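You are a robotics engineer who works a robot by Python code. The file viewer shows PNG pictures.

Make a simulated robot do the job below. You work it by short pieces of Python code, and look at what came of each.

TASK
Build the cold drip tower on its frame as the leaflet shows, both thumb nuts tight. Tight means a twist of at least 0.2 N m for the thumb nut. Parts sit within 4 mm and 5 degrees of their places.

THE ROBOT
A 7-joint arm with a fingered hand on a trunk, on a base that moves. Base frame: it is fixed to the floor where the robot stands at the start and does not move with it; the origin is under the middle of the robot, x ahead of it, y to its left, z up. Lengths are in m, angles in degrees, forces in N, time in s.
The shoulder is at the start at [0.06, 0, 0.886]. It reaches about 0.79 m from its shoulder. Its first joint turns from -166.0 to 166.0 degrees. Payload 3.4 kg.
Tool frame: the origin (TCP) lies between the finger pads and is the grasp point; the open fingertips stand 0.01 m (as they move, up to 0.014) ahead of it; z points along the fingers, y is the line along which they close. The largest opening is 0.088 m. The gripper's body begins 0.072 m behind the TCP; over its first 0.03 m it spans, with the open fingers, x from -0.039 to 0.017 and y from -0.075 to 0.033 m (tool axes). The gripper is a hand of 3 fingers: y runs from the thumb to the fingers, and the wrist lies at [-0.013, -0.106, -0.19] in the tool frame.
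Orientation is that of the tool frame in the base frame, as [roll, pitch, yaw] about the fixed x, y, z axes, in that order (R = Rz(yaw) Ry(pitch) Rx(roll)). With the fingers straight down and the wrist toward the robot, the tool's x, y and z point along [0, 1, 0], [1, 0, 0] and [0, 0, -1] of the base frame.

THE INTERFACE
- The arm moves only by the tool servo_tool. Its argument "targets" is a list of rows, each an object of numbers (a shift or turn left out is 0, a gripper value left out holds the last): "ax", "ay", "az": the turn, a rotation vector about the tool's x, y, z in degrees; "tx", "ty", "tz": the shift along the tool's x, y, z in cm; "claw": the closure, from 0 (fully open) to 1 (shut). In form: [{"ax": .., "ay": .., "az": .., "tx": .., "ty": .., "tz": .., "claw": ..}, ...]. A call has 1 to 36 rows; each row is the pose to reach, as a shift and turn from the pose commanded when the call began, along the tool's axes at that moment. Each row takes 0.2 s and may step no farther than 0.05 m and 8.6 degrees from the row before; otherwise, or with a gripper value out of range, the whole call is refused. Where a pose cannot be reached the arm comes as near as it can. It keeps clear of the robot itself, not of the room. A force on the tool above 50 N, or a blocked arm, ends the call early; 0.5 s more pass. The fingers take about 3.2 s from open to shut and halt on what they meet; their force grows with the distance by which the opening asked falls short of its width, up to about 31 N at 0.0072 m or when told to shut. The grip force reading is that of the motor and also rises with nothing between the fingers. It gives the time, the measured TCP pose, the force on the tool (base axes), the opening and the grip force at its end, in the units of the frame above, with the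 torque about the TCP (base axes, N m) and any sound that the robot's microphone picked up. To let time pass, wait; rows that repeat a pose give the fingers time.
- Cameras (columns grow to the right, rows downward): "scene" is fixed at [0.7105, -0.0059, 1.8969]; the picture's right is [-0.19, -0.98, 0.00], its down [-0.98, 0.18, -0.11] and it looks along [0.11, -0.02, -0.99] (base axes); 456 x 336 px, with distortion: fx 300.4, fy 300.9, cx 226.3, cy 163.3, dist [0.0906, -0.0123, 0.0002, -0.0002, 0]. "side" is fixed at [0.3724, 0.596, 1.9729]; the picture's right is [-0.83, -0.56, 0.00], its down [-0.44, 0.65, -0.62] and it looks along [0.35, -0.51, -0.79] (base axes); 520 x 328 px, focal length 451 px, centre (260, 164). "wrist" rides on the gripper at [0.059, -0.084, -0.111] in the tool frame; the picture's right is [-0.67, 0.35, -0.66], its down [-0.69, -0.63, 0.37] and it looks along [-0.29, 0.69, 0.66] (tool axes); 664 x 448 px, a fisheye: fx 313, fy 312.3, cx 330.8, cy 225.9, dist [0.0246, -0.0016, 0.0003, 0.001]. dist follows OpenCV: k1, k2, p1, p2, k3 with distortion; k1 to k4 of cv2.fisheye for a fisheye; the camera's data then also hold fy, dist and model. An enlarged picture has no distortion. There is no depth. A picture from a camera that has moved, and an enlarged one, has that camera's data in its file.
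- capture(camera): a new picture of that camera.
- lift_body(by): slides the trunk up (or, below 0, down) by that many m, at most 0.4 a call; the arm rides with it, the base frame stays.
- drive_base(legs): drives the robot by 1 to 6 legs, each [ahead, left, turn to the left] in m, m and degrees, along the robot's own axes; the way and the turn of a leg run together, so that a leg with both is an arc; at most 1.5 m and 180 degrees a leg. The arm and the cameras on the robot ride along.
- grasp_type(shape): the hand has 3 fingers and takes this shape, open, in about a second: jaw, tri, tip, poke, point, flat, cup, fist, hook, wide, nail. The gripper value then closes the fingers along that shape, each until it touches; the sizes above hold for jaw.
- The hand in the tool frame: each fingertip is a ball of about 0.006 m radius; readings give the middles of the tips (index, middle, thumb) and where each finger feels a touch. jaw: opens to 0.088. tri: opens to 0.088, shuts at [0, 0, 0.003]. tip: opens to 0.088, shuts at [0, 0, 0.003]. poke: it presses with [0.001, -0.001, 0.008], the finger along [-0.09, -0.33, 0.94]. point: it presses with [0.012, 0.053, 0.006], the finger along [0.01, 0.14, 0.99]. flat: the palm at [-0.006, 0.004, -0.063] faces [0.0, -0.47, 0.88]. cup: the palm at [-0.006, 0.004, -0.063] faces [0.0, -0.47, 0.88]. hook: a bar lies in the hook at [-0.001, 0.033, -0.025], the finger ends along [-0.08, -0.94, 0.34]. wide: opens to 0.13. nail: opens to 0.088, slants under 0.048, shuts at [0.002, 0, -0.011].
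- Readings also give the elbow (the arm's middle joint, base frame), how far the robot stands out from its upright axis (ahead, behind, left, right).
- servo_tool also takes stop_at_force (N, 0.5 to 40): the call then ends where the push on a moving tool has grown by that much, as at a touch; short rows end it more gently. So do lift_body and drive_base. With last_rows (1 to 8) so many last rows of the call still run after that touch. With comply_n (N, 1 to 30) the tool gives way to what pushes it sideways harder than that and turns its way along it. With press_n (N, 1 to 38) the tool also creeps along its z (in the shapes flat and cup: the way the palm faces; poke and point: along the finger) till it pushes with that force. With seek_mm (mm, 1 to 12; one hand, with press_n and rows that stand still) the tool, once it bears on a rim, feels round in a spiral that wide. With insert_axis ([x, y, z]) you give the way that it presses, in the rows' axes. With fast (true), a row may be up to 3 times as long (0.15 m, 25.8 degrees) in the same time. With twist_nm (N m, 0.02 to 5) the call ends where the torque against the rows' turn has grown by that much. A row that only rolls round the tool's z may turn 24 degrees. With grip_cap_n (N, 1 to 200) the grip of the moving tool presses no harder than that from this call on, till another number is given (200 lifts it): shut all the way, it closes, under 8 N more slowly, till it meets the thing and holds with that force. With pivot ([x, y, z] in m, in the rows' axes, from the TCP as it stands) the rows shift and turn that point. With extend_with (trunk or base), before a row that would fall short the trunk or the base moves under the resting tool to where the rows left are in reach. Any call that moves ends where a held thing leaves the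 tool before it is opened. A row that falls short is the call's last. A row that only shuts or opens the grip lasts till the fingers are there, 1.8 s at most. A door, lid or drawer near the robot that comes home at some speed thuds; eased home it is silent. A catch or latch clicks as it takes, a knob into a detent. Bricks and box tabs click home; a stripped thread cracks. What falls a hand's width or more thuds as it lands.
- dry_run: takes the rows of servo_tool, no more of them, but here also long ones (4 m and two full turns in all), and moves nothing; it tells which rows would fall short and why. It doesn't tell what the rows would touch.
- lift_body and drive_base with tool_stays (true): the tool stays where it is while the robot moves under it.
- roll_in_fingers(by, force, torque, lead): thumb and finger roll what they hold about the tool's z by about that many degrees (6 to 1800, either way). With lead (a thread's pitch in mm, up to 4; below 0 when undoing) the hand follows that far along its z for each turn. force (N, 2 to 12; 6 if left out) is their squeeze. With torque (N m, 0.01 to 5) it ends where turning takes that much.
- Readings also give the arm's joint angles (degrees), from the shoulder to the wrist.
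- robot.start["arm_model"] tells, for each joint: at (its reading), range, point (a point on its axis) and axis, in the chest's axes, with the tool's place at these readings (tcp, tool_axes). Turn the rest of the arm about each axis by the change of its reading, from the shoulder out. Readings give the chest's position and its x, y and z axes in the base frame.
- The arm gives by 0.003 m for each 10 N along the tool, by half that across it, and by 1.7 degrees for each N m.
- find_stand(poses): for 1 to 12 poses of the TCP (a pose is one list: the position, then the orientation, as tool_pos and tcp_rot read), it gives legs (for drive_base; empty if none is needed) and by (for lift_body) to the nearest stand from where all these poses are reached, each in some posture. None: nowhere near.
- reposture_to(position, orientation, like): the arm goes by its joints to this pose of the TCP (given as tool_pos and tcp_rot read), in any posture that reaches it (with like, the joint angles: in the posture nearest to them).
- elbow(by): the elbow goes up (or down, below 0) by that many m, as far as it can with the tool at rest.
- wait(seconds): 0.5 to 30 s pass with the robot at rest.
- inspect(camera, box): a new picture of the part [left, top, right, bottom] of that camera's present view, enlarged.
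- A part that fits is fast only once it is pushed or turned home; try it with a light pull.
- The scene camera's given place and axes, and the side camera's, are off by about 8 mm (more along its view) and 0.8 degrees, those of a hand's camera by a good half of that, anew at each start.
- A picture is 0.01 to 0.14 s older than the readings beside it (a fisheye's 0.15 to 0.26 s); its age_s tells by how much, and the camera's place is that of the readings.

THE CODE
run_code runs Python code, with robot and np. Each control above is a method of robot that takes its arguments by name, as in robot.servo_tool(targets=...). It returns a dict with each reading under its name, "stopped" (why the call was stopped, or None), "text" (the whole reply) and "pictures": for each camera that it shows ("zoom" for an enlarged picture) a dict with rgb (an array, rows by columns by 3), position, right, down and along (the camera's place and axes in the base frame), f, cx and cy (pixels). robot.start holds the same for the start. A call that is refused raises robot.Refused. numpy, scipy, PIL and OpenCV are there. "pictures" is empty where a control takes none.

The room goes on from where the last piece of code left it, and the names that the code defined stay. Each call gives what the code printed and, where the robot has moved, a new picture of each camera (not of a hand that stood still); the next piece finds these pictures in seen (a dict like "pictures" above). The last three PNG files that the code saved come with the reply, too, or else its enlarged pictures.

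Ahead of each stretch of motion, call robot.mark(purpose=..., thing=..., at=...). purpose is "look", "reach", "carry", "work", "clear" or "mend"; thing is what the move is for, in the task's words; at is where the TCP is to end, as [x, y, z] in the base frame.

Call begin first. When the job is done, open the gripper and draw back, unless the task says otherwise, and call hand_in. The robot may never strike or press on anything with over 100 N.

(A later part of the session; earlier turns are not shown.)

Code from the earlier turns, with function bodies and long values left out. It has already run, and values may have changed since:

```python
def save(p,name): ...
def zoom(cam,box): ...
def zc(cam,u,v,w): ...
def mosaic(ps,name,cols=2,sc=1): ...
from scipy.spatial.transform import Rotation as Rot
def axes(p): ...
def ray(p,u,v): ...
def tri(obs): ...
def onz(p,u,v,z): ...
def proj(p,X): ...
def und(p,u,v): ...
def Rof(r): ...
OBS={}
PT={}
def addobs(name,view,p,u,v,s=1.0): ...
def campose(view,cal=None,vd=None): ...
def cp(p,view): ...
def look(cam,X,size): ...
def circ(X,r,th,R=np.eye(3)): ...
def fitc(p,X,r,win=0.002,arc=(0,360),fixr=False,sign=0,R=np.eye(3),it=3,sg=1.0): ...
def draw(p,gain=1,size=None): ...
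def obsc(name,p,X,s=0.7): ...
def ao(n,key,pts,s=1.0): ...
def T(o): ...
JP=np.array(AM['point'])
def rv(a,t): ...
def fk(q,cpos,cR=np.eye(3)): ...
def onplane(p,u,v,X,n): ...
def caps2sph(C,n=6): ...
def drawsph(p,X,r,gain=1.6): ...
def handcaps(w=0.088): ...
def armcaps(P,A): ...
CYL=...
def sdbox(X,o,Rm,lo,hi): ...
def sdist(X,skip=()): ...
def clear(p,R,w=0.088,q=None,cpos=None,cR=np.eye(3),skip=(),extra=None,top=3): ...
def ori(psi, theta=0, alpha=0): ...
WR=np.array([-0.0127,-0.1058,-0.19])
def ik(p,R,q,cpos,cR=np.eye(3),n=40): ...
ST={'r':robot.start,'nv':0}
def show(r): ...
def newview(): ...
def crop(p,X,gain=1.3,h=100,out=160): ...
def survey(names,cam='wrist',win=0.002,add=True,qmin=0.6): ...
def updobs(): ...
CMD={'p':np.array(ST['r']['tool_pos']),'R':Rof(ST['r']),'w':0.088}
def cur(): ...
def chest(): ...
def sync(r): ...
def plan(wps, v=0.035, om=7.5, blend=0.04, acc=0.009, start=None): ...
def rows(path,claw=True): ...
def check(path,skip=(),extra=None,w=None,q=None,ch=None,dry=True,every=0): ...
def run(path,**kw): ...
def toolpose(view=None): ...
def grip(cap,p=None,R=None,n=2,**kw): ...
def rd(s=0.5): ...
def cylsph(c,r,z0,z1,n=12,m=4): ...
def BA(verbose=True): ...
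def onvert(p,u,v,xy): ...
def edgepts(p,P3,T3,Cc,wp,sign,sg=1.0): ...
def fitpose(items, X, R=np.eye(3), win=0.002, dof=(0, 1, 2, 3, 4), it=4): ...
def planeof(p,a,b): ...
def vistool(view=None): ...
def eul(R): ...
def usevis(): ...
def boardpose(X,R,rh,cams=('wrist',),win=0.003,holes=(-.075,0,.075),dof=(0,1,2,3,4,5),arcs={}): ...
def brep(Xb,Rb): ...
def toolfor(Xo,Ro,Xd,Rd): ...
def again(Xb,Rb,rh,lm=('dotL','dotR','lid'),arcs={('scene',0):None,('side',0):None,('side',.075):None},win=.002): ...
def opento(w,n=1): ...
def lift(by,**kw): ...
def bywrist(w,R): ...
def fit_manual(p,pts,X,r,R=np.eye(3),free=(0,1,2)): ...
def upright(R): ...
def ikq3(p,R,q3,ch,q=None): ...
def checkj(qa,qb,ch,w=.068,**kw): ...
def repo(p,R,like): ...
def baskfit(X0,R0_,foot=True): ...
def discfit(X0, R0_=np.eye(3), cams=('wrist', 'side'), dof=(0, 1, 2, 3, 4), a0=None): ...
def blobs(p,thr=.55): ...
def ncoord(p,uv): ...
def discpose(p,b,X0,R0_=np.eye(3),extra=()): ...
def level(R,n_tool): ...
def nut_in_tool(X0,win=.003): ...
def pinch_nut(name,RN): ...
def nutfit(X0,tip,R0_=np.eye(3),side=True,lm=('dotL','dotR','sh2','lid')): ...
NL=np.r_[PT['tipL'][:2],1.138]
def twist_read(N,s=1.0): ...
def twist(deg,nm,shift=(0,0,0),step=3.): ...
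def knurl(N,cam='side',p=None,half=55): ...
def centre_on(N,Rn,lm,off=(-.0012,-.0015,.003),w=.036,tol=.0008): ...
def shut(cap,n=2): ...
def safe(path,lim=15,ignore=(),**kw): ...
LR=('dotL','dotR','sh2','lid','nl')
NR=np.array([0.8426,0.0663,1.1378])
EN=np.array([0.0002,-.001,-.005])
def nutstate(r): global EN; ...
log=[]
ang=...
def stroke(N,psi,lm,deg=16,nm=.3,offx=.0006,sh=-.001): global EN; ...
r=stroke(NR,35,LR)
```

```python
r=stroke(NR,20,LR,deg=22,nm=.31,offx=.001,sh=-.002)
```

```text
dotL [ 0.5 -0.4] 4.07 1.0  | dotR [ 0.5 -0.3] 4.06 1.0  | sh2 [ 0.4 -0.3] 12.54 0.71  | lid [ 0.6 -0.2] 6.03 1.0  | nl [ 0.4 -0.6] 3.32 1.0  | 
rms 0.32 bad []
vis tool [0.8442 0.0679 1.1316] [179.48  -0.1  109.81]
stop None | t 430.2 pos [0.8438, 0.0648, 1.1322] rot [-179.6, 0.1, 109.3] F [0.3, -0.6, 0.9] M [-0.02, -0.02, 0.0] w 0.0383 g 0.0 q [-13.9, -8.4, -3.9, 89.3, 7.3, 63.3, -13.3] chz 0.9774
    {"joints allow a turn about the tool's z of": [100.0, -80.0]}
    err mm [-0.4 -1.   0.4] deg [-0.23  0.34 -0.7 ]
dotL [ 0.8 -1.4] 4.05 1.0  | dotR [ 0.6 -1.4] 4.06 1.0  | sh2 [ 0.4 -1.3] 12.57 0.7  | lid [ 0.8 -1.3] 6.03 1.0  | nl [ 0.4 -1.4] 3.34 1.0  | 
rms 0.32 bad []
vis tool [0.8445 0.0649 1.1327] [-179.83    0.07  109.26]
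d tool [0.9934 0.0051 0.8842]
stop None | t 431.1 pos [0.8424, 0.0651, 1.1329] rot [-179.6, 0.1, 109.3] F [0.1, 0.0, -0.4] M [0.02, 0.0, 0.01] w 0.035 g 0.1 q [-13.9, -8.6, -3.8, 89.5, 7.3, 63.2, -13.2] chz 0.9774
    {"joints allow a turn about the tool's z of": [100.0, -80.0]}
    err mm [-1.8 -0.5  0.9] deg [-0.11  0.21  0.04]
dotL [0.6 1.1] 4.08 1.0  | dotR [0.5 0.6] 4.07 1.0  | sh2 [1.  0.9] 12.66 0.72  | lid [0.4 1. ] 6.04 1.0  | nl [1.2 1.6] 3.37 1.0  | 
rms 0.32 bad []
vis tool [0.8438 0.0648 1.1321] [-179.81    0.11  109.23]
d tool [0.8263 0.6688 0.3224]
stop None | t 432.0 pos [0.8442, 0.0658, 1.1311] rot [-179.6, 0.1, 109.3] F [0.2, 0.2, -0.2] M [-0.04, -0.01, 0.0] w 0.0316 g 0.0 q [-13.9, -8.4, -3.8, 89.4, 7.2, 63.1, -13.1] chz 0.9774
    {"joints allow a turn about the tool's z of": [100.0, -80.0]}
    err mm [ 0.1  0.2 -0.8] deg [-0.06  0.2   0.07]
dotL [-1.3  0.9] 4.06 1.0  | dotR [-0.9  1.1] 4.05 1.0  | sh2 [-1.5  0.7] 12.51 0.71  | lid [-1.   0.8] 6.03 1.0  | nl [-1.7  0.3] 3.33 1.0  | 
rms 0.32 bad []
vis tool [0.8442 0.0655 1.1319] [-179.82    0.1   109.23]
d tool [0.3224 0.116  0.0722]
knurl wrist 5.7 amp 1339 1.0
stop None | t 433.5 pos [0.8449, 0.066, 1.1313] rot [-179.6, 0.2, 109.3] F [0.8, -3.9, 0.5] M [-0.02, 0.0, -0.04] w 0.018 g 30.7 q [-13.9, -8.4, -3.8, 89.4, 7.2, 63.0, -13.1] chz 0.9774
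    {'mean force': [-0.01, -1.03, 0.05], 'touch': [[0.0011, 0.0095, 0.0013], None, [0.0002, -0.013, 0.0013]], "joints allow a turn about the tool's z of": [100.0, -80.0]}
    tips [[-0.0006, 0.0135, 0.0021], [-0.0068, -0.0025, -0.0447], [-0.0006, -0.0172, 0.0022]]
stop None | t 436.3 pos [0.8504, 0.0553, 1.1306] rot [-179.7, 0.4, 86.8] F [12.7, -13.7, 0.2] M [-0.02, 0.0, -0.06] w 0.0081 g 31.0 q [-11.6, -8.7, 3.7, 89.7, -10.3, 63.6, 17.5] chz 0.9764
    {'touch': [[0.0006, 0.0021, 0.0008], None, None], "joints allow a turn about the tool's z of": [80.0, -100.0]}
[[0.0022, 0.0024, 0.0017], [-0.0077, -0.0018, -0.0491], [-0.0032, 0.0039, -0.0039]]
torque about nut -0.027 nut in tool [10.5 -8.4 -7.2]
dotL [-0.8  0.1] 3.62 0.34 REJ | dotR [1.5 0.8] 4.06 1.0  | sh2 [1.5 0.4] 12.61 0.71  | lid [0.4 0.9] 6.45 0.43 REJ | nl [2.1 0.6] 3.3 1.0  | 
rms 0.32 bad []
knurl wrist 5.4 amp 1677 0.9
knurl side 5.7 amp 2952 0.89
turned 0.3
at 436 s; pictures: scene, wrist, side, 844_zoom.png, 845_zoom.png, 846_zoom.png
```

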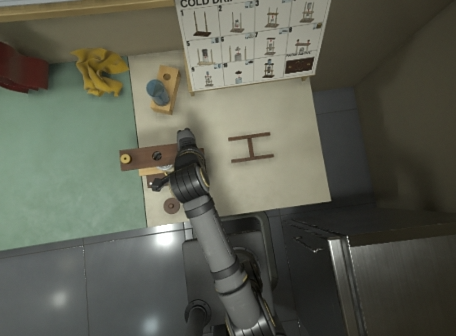

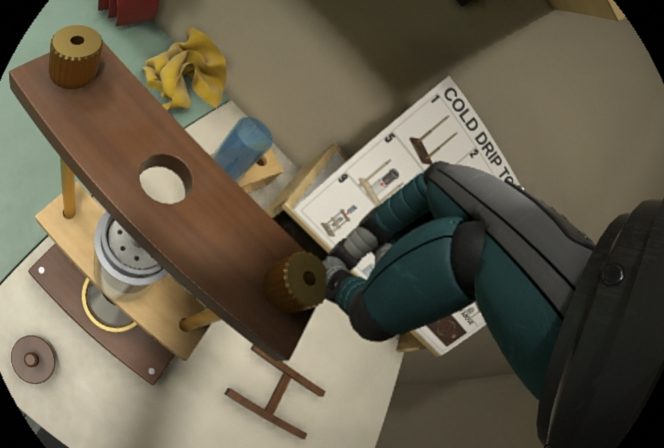

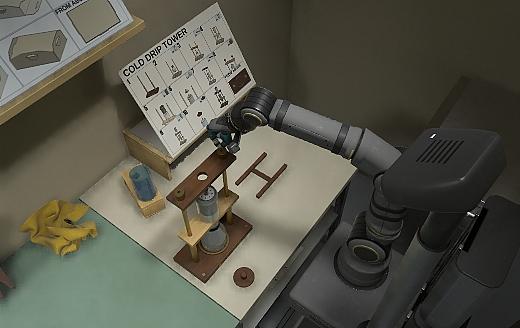

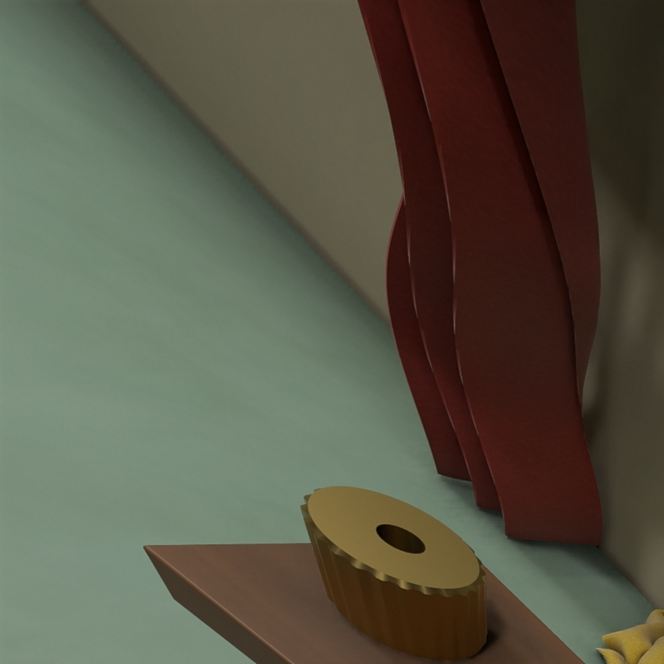

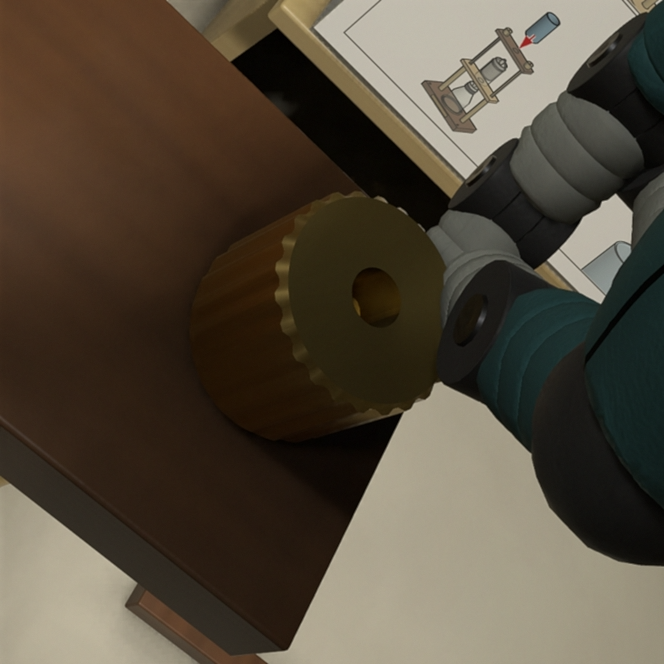

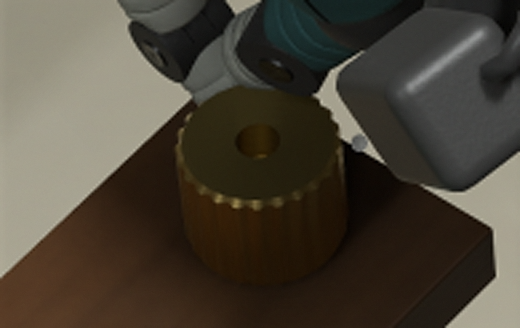

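```python
robot.mark(purpose='mend',thing='second thumb nut',at=[float(NR[0]),float(NR[1]),1.132])
CMD['p'],CMD['R']=cur();p=CMD['p'];CMD['w']=0
r=run(plan([(p+[.008,-.009,.002],None,None,.005),(p+[.008,-.009,.026],None,None,.012)],blend=.003))
if r['stopped']: r=run(plan([([*CMD['p'][:2],1.156],None,None,.012)]))
CMD['p'],CMD['R']=cur()
assert np.linalg.norm(r['wrist_force'])<3
Rn=ori(35);off=(.0003,-.0013,.003);g=NR-[0,0,.009]-Rn@np.array(off)
r=run(plan([(g+[0,0,.024],Rn,.04,.02),(g,Rn,.038,.006)],blend=.004))
centre_on(NR,Rn,LR,off=off);k0=knurl(NR,half=35)
```

```text
stop stopped in row 2: the held thing left the tool; the commanded pose is now the measured one | t 437.4 pos [0.8558, 0.0536, 1.1308] rot [-179.8, 0.5, 86.6] F [10.9, -6.4, -1.0] M [-0.02, 0.0, -0.02] w 0.0021 g 31.1 q [-11.3, -7.8, 3.4, 88.8, -10.2, 63.6, 17.1] chz 0.9769
    {'touch': [[0.0028, -0.0022, -0.0026], None, None], "joints allow a turn about the tool's z of": [80.0, -100.0], 'stopped in row 2': 'the held thing left the tool; the commanded pose is now the measured one'}
    err mm [ -2.6   7.3 -25.8] deg [-0.11 -0.09 -0.2 ]
stop None | t 439.0 pos [0.8501, 0.0579, 1.158] rot [-179.9, 0.3, 86.9] F [-0.2, 0.2, -0.8] M [0.05, 0.02, -0.01] w 0.0002 g 19.7 q [-11.5, -6.3, 3.7, 82.3, -10.0, 68.7, 16.5] chz 0.978
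    {"joints allow a turn about the tool's z of": [70.0, -100.0]}
    err mm [-5.7  4.3  2. ] deg [ 0.19 -0.11  0.3 ]
stop None | t 442.7 pos [0.8424, 0.0657, 1.1338] rot [-180.0, 0.1, 124.9] F [-0.4, 0.9, 0.3] M [-0.01, 0.02, 0.01] w 0.0377 g 0.1 q [-11.7, -5.5, -6.3, 86.5, 19.6, 67.7, -34.7] chz 0.978
    {"joints allow a turn about the tool's z of": [120.0, -70.0]}
    err mm [-1.4 -1.1  2. ] deg [-0.08 -0.06 -0.1 ]
dotL [-0.5 -1.2] 4.05 1.0  | dotR [-0.2 -0.5] 4.05 1.0  | sh2 [-1.9 -1.2] 12.45 0.74  | lid [ 0.  -1.2] 6.01 1.0  | nl [-2.4 -2.7] 3.29 1.0  | 
rms 0.31 bad []
vis tool [0.8453 0.0657 1.1338] [179.83   0.12 124.82]
d tool [ 1.7406 -0.5857  2.0291]
stop None | t 443.4 pos [0.8434, 0.0672, 1.1291] rot [-180.0, 0.0, 124.9] F [0.7, 0.4, 0.2] M [-0.04, 0.02, 0.02] w 0.0343 g 0.1 q [-11.8, -5.9, -6.2, 87.2, 19.5, 67.3, -34.6] chz 0.978
    {"joints allow a turn about the tool's z of": [120.0, -70.0]}
    err mm [-0.8  0.7 -3.2] deg [0.   0.21 0.08]
dotL [-0.1 -0.6] 4.06 1.0  | dotR [-0.1 -0.2] 4.06 1.0  | sh2 [-1.  0.] 12.56 0.74  | lid [-0.  -0.4] 6.01 1.0  | nl [-1.3 -0.6] 3.31 1.0  | 
rms 0.31 bad []
vis tool [0.8443 0.0661 1.1309] [179.84   0.12 124.81]
d tool [ 0.8351  0.0129 -0.8842]
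stop None | t 444.3 pos [0.8427, 0.0669, 1.1298] rot [-180.0, 0.0, 124.9] F [0.2, -0.2, -1.7] M [-0.05, -0.04, -0.03] w 0.0324 g 0.0 q [-11.8, -5.8, -6.2, 87.1, 19.5, 67.4, -34.5] chz 0.978
    {"joints allow a turn about the tool's z of": [120.0, -70.0]}
    err mm [-1.3  0.3 -1.8] deg [0.01 0.2  0.09]
dotL [-1.4  0. ] 4.06 1.0  | dotR [-1.6  0.3] 4.06 1.0  | sh2 [-1.9 -0. ] 12.52 0.76  | lid [-1.3  0.2] 6.02 1.0  | nl [-2.  -0.8] 3.3 1.0  | 
rms 0.31 bad []
vis tool [0.8441 0.066  1.1309] [179.83   0.13 124.77]
d tool [ 0.7729  0.2071 -0.898 ]
knurl side 6.2 amp 3763 0.86
at 444 s; pictures: scene, wrist, side, 872_zoom.png, 873_zoom.png, 874_zoom.png
```

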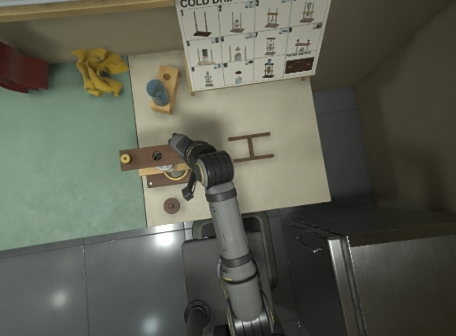

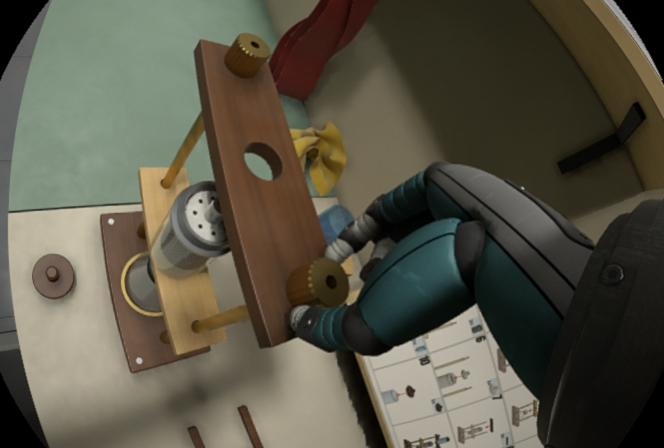

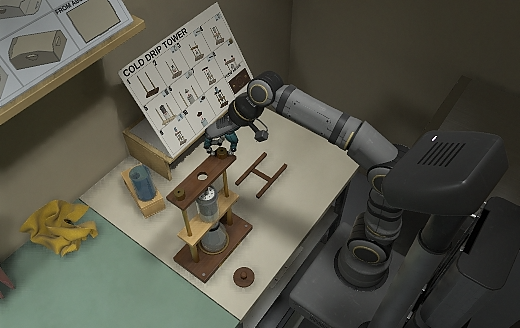

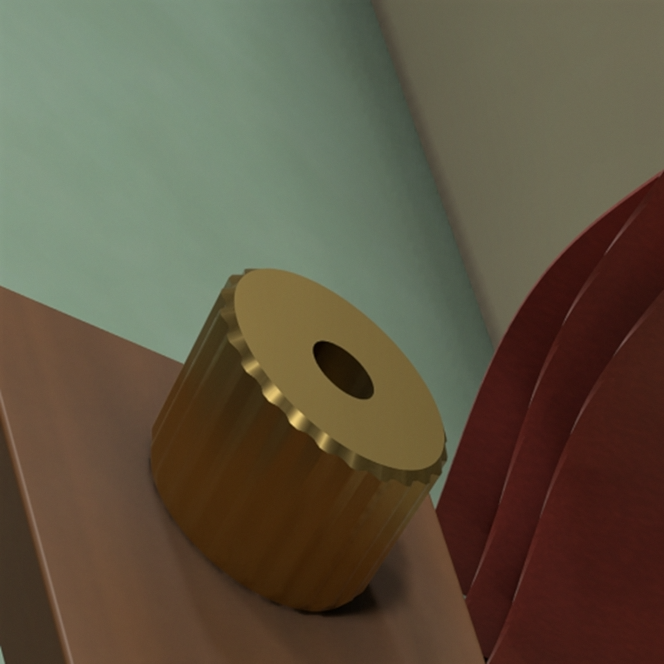

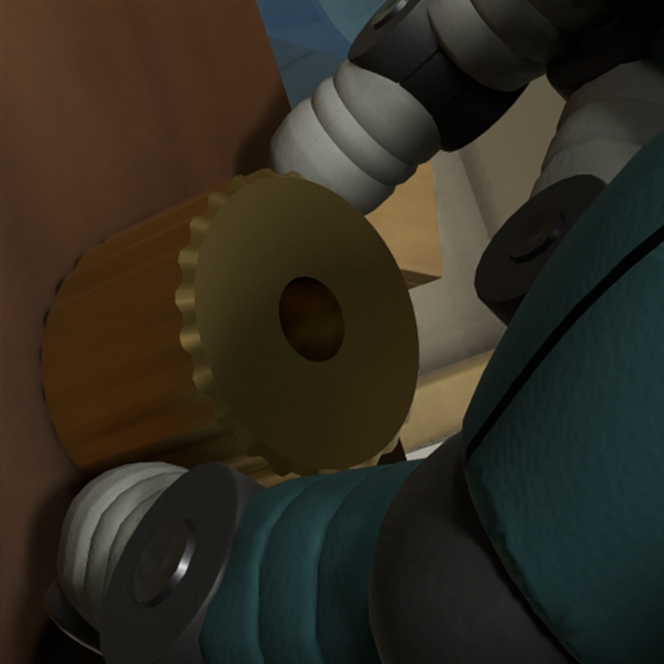

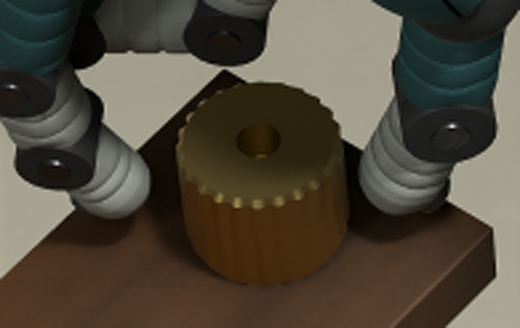

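```python
robot.mark(purpose='work',thing='second thumb nut',at=[float(NR[0]),float(NR[1]),1.132])
kw0=knurl(NR,'wrist',half=35)
r=robot.servo_tool(targets=[{'tx':.09,'claw':.68},{'tx':.09,'claw':1.0}],grip_cap_n=200);ST['r']=r
Fx=float((Rof(r).T@np.array(r['wrist_force']))[0]);ra=r
sh=float(np.clip(-.0006-Fx*.0005,-.002,.002));piv=np.array([-.0003,-.0015,0]);rw=[]
for a in (5,10,14,18,21,24):
    t=np.array([sh*min(1,a/10),0,0])+piv-Rot.from_euler('z',a,degrees=True).apply(piv);rw.append({'az':float(a),'tx':float(t[0]*100),'ty':float(t[1]*100)})
r=robot.servo_tool(targets=rw,twist_nm=.33);tc=r.get('touch') or [None]*3;ST['r']=r
if tc[2] is not None and tc[0] is not None: r2=opento(.038)
show(ra);print('Fx',Fx,'sh',sh);show(r);print(r['fingertips'])
p=np.array(r['tool_pos']);F_=np.array(r['wrist_force']);print('torque about nut',(np.array(r['ft_torque'])+np.cross(p-NR,F_))[2].round(3),'nut in tool',(Rof(r).T@(NR-p)*1000).round(1))
CMD['p'],CMD['R']=cur()
newview();survey(LR,win=.003);BA(False);k1=knurl(NR,'wrist',half=35);knurl(NR,half=35)
mosaic([draw(look('wrist',NR-[0,0,.006],.055),1.6,450)],'a.png',1)
```

```text
knurl wrist 6.1 amp 2302 1.0
stop None | t 449.0 pos [0.844, 0.0662, 1.1306] rot [179.8, 0.1, 101.3] F [-0.2, -0.3, -0.8] M [-0.02, -0.02, 0.04] w 0.0359 g 0.1 q [-10.4, -9.8, 1.8, 91.2, 1.3, 61.6, -1.8] chz 0.978
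    {'mean force': [0.14, 1.33, 0.03], "joints allow a turn about the tool's z of": [90.0, -90.0]}
stop None | t 445.5 pos [0.8422, 0.0666, 1.1294] rot [-180.0, 0.1, 124.9] F [0.1, -0.1, 0.0] M [0.01, -0.02, -0.01] w 0.0199 g 31.2 q [-11.8, -6.0, -6.2, 87.2, 19.4, 67.3, -34.5] chz 0.978
    {'touch': [[0.0017, 0.0106, 0.0023], None, [0.0005, -0.0116, 0.0022]], "joints allow a turn about the tool's z of": [120.0, -70.0]}
Fx -0.1392295628729087 sh -0.0005303852185635456
stop None | t 447.3 pos [0.8427, 0.0679, 1.1305] rot [179.8, 0.1, 101.5] F [-0.1, 3.7, -0.7] M [0.06, -0.03, 0.23] w 0.018 g 31.0 q [-10.5, -9.9, 1.8, 91.3, 1.5, 61.5, -1.9] chz 0.978
    {'touch': [[0.0015, 0.012, 0.0024], None, [-0.005, -0.0118, 0.0007]], "joints allow a turn about the tool's z of": [90.0, -90.0]}
[[0.002, 0.0129, 0.0021], [-0.007, -0.0016, -0.0505], [-0.007, -0.0147, 0.0008]]
torque about nut 0.231 nut in tool [-1.6 -0.4 -7.3]
dotL [ 1.5 -0.8] 4.07 1.0  | dotR [ 1.4 -0.9] 4.06 1.0  | sh2 [ 1.4 -0.6] 12.6 0.74  | lid [ 1.4 -0.8] 6.03 1.0  | nl [ 1.4 -0.5] 3.35 1.0  | 
rms 0.31 bad []
knurl wrist 5.2 amp 1539 1.0
knurl side 5.5 amp 2779 0.88
at 449 s; pictures: scene, wrist, side, a.png
```

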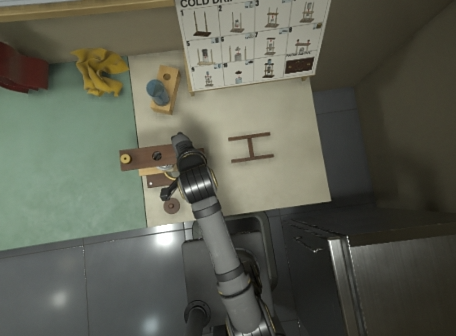

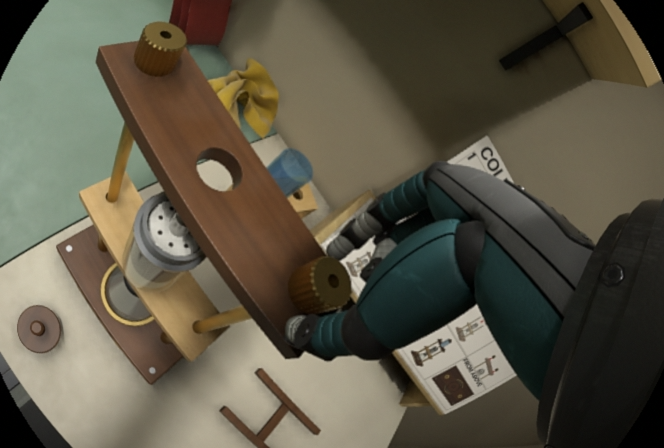

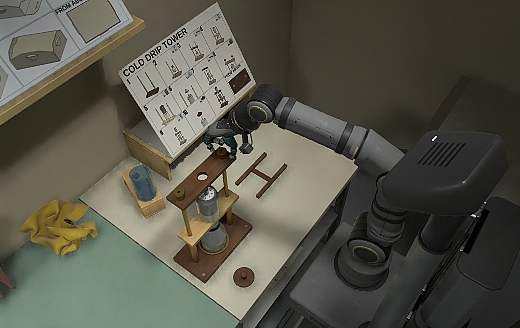

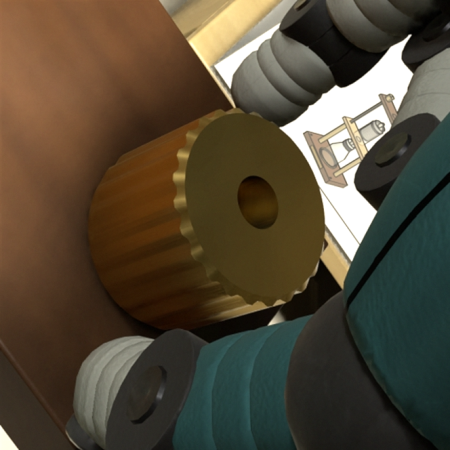

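```python
usevis();Rn=ori(35);off=np.array([-.0014,-.0013,.003]);g=NR-[0,0,.009]-Rn@off
r=run(plan([(g,Rn,.036,.02)]))
centre_on(NR,Rn,LR,off=off,tol=.0012)
r=robot.servo_tool(targets=[{'claw':1.0}],grip_cap_n=200);ST['r']=r;CMD['w']=0
Fx=float((Rof(r).T@np.array(r['wrist_force']))[0]);ra=r
sh=float(np.clip(.0006-Fx*.0005,-.002,.002));rw=[]
for a in np.arange(3,22,3.):
    t=np.array([sh*min(1,a/6),0,0])+piv-Rot.from_euler('z',a,degrees=True).apply(piv);rw.append({'az':float(a),'tx':float(t[0]*100),'ty':float(t[1]*100)})
r=robot.servo_tool(targets=rw,twist_nm=.29);tc=r.get('touch') or [None]*3;ST['r']=r
if tc[2] is not None and tc[0] is not None: r2=opento(.04)
show(ra);print('Fx',Fx,'sh',sh);show(r);print(r['fingertips'])
p=np.array(r['tool_pos']);F_=np.array(r['wrist_force']);print('torque about nut',(np.array(r['ft_torque'])+np.cross(p-NR,F_))[2].round(3),'nut in tool',(Rof(r).T@(NR-p)*1000).round(1))
CMD['p'],CMD['R']=cur()
newview();survey(LR,win=.003);BA(False);k1=knurl(NR,'wrist',half=35);knurl(NR,half=35)
mosaic([draw(look('wrist',NR-[0,0,.006],.055),1.6,450)],'a.png',1)
```

```text
vis tool [0.843  0.0658 1.1303] [179.83   0.12 101.11]
stop None | t 451.1 pos [0.8427, 0.0684, 1.1327] rot [-179.8, 0.1, 124.5] F [-0.4, -0.7, 0.2] M [-0.03, -0.03, -0.01] w 0.0352 g 0.0 q [-11.8, -5.9, -6.0, 86.8, 19.1, 67.6, -33.7] chz 0.978
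    {"joints allow a turn about the tool's z of": [120.0, -70.0]}
    err mm [-0.2  0.2  0.9] deg [-0.2   0.11 -0.5 ]
dotL [ 0.5 -0.8] 4.04 0.36 REJ | dotR [-0.2 -1.4] 4.07 1.0  | sh2 [-1.4 -0.3] 12.66 0.78  | lid [ 0.4 -0.6] 5.54 0.46 REJ | nl [-2.4 -0.1] 3.34 1.0  | 
rms 0.31 bad []
vis tool [0.8438 0.067  1.1314] [179.96  -0.05 123.79]
d tool [ 1.4801 -0.0798 -0.4072]
stop None | t 451.9 pos [0.8409, 0.0695, 1.1318] rot [-179.9, 0.0, 124.6] F [1.0, 0.4, 0.7] M [0.03, 0.0, 0.0] w 0.0313 g 0.0 q [-11.9, -5.9, -5.9, 86.9, 19.1, 67.5, -33.6] chz 0.978
    {"joints allow a turn about the tool's z of": [120.0, -70.0]}
    err mm [-2.2  1.6  0.1] deg [-0.12  0.09  0.81]
dotL [ 1.5 -0.2] 4.06 1.0  | dotR [1.6 0.1] 4.06 1.0  | sh2 [0.9 0. ] 12.53 0.76  | lid [ 1.6 -0.1] 6.01 1.0  | nl [ 0.6 -0.8] 3.3 1.0  | 
rms 0.31 bad []
vis tool [0.8426 0.0683 1.1321] [179.94   0.01 124.51]
d tool [-0.1902  0.1409  0.2639]
stop None | t 453.3 pos [0.8411, 0.0696, 1.1315] rot [180.0, 0.0, 124.6] F [-0.2, -0.5, -0.3] M [0.02, -0.05, -0.01] w 0.0117 g 31.0 q [-11.9, -5.9, -5.9, 87.0, 19.1, 67.4, -33.7] chz 0.978
    {'mean force': [0.33, 0.09, 0.26], 'touch': [[-0.0001, 0.0098, 0.0043], None, [-0.0001, -0.0143, 0.0026]], "joints allow a turn about the tool's z of": [120.0, -70.0]}
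Fx -0.2979994352566009 sh 0.0007489997176283004
stop None | t 455.3 pos [0.8467, 0.0768, 1.1307] rot [179.8, -0.1, 104.1] F [11.4, 13.6, -3.0] M [0.04, 0.01, 0.05] w 0.0103 g 30.4 q [-11.1, -9.0, 1.2, 90.3, 3.4, 61.6, -4.9] chz 0.9775
    {'touch': [[-0.0002, 0.0041, 0.0015], None, None], "joints allow a turn about the tool's z of": [90.0, -90.0]}
[[0.0019, 0.003, 0.001], [-0.0073, -0.002, -0.0488], [0.0102, 0.0074, -0.0072]]
torque about nut -0.014 nut in tool [-9.2 -6.5 -7.1]
dotL [0.8 0.7] 4.05 1.0  | dotR [-0.6  0.9] 4.05 1.0  | sh2 [-1.   0.4] 12.49 0.76  | lid [-0.9 -0. ] 6.02 1.0  | nl [-1.8 -1.2] 3.28 1.0  | 
rms 0.4 bad [(('dotL', 'w91'), [-3.9, 3.6])]
knurl wrist 6.7 amp 494 0.64
knurl side 2.3 amp 156 0.47
at 457 s; pictures: scene, wrist, side, a.png
```

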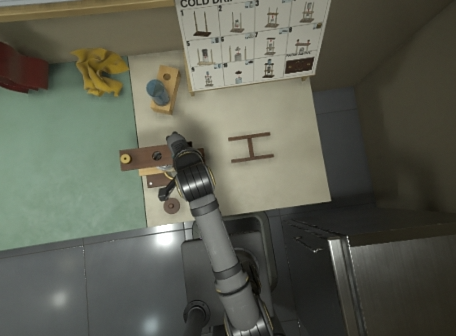

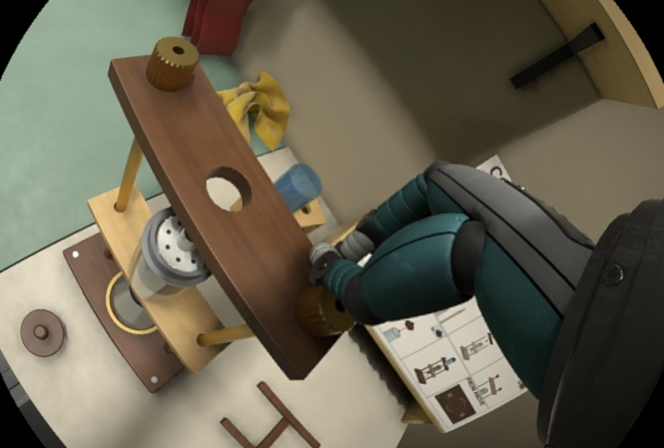

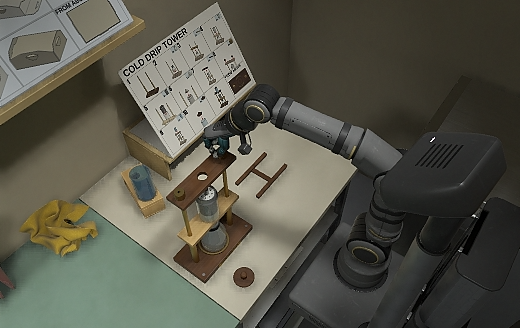

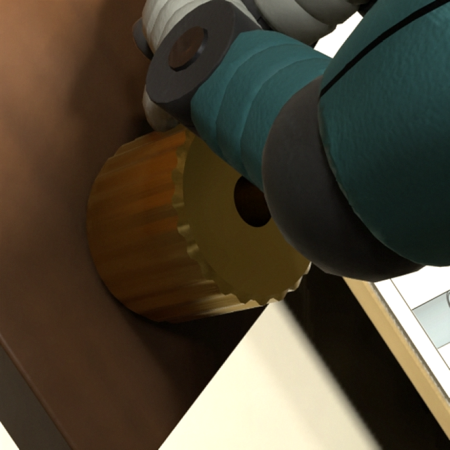

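```python
OBS.pop(('dotL','w91'),None)
robot.mark(purpose='clear',thing='second thumb nut',at=[0.855,0.085,1.18])
CMD['p'],CMD['R']=cur();p=CMD['p'];CMD['w']=0
r=run([(p+[.007,.008,.002],CMD['R'],0)]+plan([(p+[.008,.009,.05],None,None,.014)],start=(p+[.007,.008,.002],CMD['R'],0)))
if r['stopped'] and r['tool_pos'][2]<1.16: r=run(plan([([*CMD['p'][:2]+[.003,.003],1.18],None,None,.014)]))
CMD['p'],CMD['R']=cur()
newview();survey(LR,win=.003);BA(False);knurl(NR,'wrist',half=35);knurl(NR,half=35);knurl(NL,half=40)
mosaic([draw(look('wrist',NR-[0,0,.006],.055),1.6,450),draw(look('side',NR-[0,0,.006],.07),1.6,600)],'a.png',2)
```

```text
stop stopped in row 4: the held thing left the tool; the commanded pose is now the measured one | t 457.8 pos [0.8473, 0.0791, 1.1487] rot [-179.8, -0.2, 103.8] F [0.6, 0.8, -0.3] M [0.02, -0.02, 0.01] w 0.0093 g 0.1 q [-11.3, -6.5, 1.8, 84.3, 2.5, 65.4, -3.4] chz 0.9773
    {"joints allow a turn about the tool's z of": [90.0, -90.0], 'stopped in row 4': 'the held thing left the tool; the commanded pose is now the measured one'}
    err mm [ -7.4  -6.7 -32. ] deg [ 0.    0.41 -0.3 ]
stop None | t 460.4 pos [0.8544, 0.0797, 1.1807] rot [-179.8, -0.2, 103.9] F [0.1, 0.8, 0.7] M [-0.04, -0.01, 0.0] w 0.0003 g 21.2 q [-11.3, -2.6, 2.1, 74.0, 2.2, 71.9, -2.9] chz 0.9773
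    {"joints allow a turn about the tool's z of": [80.0, -70.0]}
    err mm [ 4.1 -2.4  0.7] deg [-0.  -0.   0.1]
dotL [ 0.6 -0.8] 4.07 1.0  | dotR [ 0.5 -0.7] 4.04 1.0  | sh2 [ 0.3 -0.5] 12.55 0.72  | lid [ 0.6 -0.7] 6.03 1.0  | nl [ 0.4 -0.5] 3.33 1.0  | 
rms 0.31 bad []
knurl wrist 5.5 amp 1196 0.78
knurl side 5.8 amp 2981 0.91
knurl side 3.2 amp 2974 0.84
at 460 s; pictures: scene, wrist, side, a.png
```

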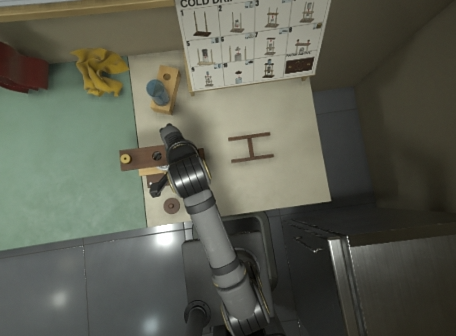

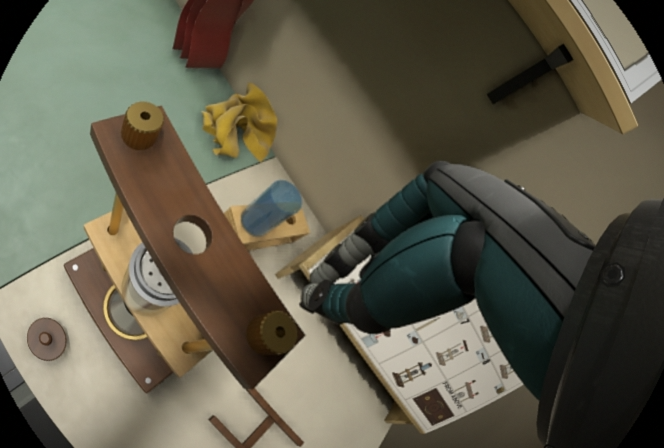

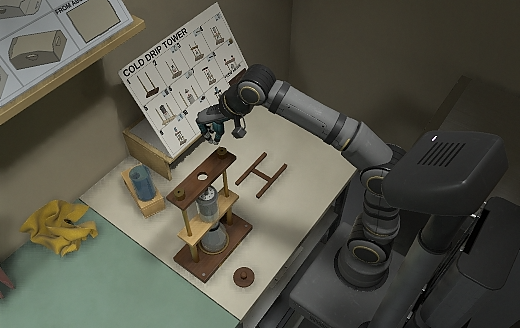

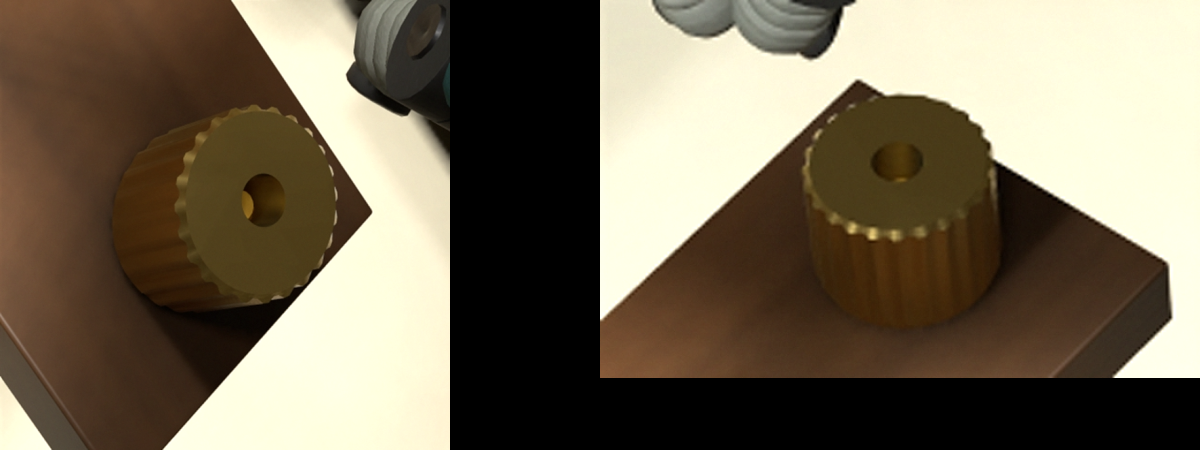

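```python
CYL['nutR']=(NR[:2],.0125,1.118,1.138);updobs()
cpos,cR=chest();print(cpos,PT['blue'])
ch=(cpos+[0,0,.09],cR);sho=ch[0]+cR@JP[1];out=[]
for psi,th in [(0,-35),(0,-40),(5,-40),(0,-45),(5,-45),(-5,-45),(5,-50),(10,-55),(100,40),(105,45),(110,50)]:
    R=ori(psi,th);p=PT['blue']-[0,0,.012]-R@[-.001,-.0015,.003];w=p+R@WR;q=ST['r']['joint angles']
    for pp,RR in [([.86,.06,1.27],ori(14)),([.95,.03,1.2],ori(14+(psi-14)*.4,th*.4)),([1.04,.08,1.1],ori(14+(psi-14)*.8,th*.8)),(p+[-.01,-.01,.08],R),(p+[0,0,.04],R),(p,R)]: q,e=ik(np.array(pp),RR,q,*ch)
    print(psi,th,w.round(3),round(np.linalg.norm(w-sho),3),q.round(0),clear(p,R,.074,q,*ch,skip=('blue',),top=3))
    q,e=ikq3(p,R,15,ch,q);print('      ',q.round(0),round(e,4),clear(p,R,.074,q,*ch,skip=('blue',),top=3))
```

```text
[ 0.395  -0.0142  0.9773] [1.0959 0.1428 0.9457]
0 -35 [0.992 0.022 1.085] 0.538 [ -4.  58.   5.  55.  44.  31. -16.] [(-4.2, 'shelf2', 'fore1'), (3.0, 'nutR', 'fore1'), (11.6, 'postR', 'fore1')]
       [  1.  59.  15.  55.  31.  29. -11.] 0.0 [(1.9, 'shelf2', 'fore1'), (12.0, 'nutR', 'fore1'), (20.3, 'postR', 'fore1')]
0 -40 [0.992 0.01  1.074] 0.537 [ -2.  59.   7.  56.  51.  32. -22.] [(4.6, 'shelf2', 'fore1'), (13.5, 'nutR', 'fore1'), (21.3, 'postR', 'fore1')]
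       [  2.  60.  15.  56.  42.  30. -18.] 0.0 [(10.5, 'shelf2', 'fore1'), (21.3, 'nutR', 'fore1'), (27.2, 'leaf', 'palm2')]
5 -40 [1.004 0.001 1.074] 0.548 [ -2.  63.   5.  49.  51.  39. -23.] [(9.1, 'shelf2', 'fore1'), (18.4, 'nutR', 'fore1'), (25.3, 'leaf', 'palm2')]
       [  2.  63.  15.  49.  40.  37. -20.] 0.0 [(16.4, 'shelf2', 'fore1'), (25.3, 'leaf', 'palm2'), (27.8, 'nutR', 'fore1')]
0 -45 [ 0.992 -0.002  1.062] 0.536 [  0.  60.   8.  56.  58.  34. -27.] [(13.4, 'shelf2', 'fore1'), (21.3, 'leaf', 'palm2'), (23.7, 'nutR', 'fore1')]
       [  3.  61.  15.  56.  51.  32. -24.] 0.0 [(19.2, 'shelf2', 'fore1'), (21.3, 'leaf', 'palm2'), (30.3, 'nutR', 'fore1')]
5 -45 [ 1.005 -0.011  1.062] 0.549 [ -0.  64.   6.  49.  57.  41. -27.] [(18.8, 'shelf2', 'fore1'), (19.3, 'leaf', 'palm2'), (27.7, 'nutR', 'fore1')]
       [  3.  65.  15.  49.  47.  39. -24.] 0.0 [(19.3, 'leaf', 'palm2'), (25.4, 'shelf2', 'fore1'), (36.4, 'nutR', 'fore1')]
-5 -45 [0.979 0.008 1.062] 0.525 [  1.  57.  11.  62.  59.  27. -27.] [(7.3, 'shelf2', 'fore1'), (18.9, 'nutR', 'fore1'), (23.9, 'leaf', 'palm2')]
       [  3.  57.  15.  62.  54.  25. -25.] 0.0 [(10.6, 'shelf2', 'fore1'), (23.0, 'nutR', 'fore1'), (23.9, 'leaf', 'palm2')]
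5 -50 [ 1.006 -0.021  1.049] 0.55 [  1.  66.   7.  48.  62.  43. -29.] [(13.1, 'leaf', 'palm2'), (27.3, 'shelf2', 'fore1'), (36.0, 'nutR', 'fore1')]
       [  4.  67.  15.  48.  54.  41. -27.] 0.0 [(13.1, 'leaf', 'palm2'), (33.9, 'shelf2', 'fore1'), (44.0, 'nutR', 'fore1')]
10 -55 [ 1.022 -0.038  1.035] 0.568 [  1.  76.   5.  32.  63.  54. -26.] [(2.8, 'leaf', 'palm2'), (33.4, 'shelf2', 'fore2'), (43.1, 'nutR', 'fore2')]
       [  4.  76.  15.  32.  54.  52. -24.] 0.0 [(2.8, 'leaf', 'palm2'), (42.0, 'shelf2', 'fore2'), (51.7, 'nutR', 'fore2')]
100 40 [1.001 0.02  1.089] 0.547 [   1.   62.   17.   50.   40.   46. -136.] [(5.9, 'shelf2', 'fore1'), (15.6, 'nutR', 'fore1'), (23.6, 'postR', 'fore1')]
       [   0.   61.   15.   50.   42.   47. -137.] 0.0 [(4.6, 'shelf2', 'fore1'), (13.9, 'nutR', 'fore1'), (21.9, 'postR', 'fore1')]
105 45 [0.999 0.009 1.078] 0.544 [   3.   62.   18.   51.   45.   48. -147.] [(13.8, 'shelf2', 'fore1'), (25.1, 'nutR', 'fore1'), (32.5, 'postR', 'fore1')]
       [   2.   62.   15.   51.   48.   48. -148.] 0.0 [(11.4, 'shelf2', 'fore1'), (22.2, 'nutR', 'fore1'), (29.7, 'postR', 'fore1')]
110 50 [ 1.    -0.003  1.067] 0.544 [   5.   63.   18.   51.   50.   50. -158.] [(22.8, 'shelf2', 'fore1'), (34.5, 'nutR', 'fore1'), (41.9, 'postR', 'fore1')]
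       [   3.   63.   15.   51.   53.   51. -159.] 0.0 [(20.0, 'shelf2', 'fore1'), (31.3, 'nutR', 'fore1'), (38.8, 'postR', 'fore1')]
at 460 s; pictures: none, as the robot has not moved
```

```python
ims=[look('side',[1.1,.13,.88],.3),look('scene',[1.1,.13,.9],.3),look('side',[.845,.14,1.0],.55),look('scene',[1.17,-.18,1.03],.55)]
mosaic([draw(p,1,700) for p in ims],'a.png',2)
print(ST['r']['text'])
```

```text
t: 460.4
tool_pos: [0.8544, 0.0797, 1.1807]
tcp_rot: [-179.8, -0.2, 103.9]
wrist_force: [0.1, 0.8, 0.7]
ft_torque: [-0.04, -0.01, 0.0]
width: 0.0003
grip_force: 21.2
shape: tip
fingertips: [[0.0005, 0.0059, 0.0041], [-0.0086, -0.003, -0.0388], [0.0002, -0.0061, 0.0024]]
joint angles: [-11.3, -2.6, 2.1, 74.0, 2.2, 71.9, -2.9]
elbow: [0.4764, -0.0148, 1.2372]
joints allow a turn about the tool's z of: [80.0, -70.0]
trunk travel left (down, up): [-0.45, 0.14]
robot x, y, heading: [0.3925, -0.0148, -2.8]
stands out: [0.493, 0.26, 0.259, 0.255]
chest position: [0.395, -0.0142, 0.9773]
chest axes: [[0.999, -0.0446, 0.0005], [0.0446, 0.999, -0.0007], [-0.0005, 0.0007, 1.0]]
at 460 s; pictures: a.png
```

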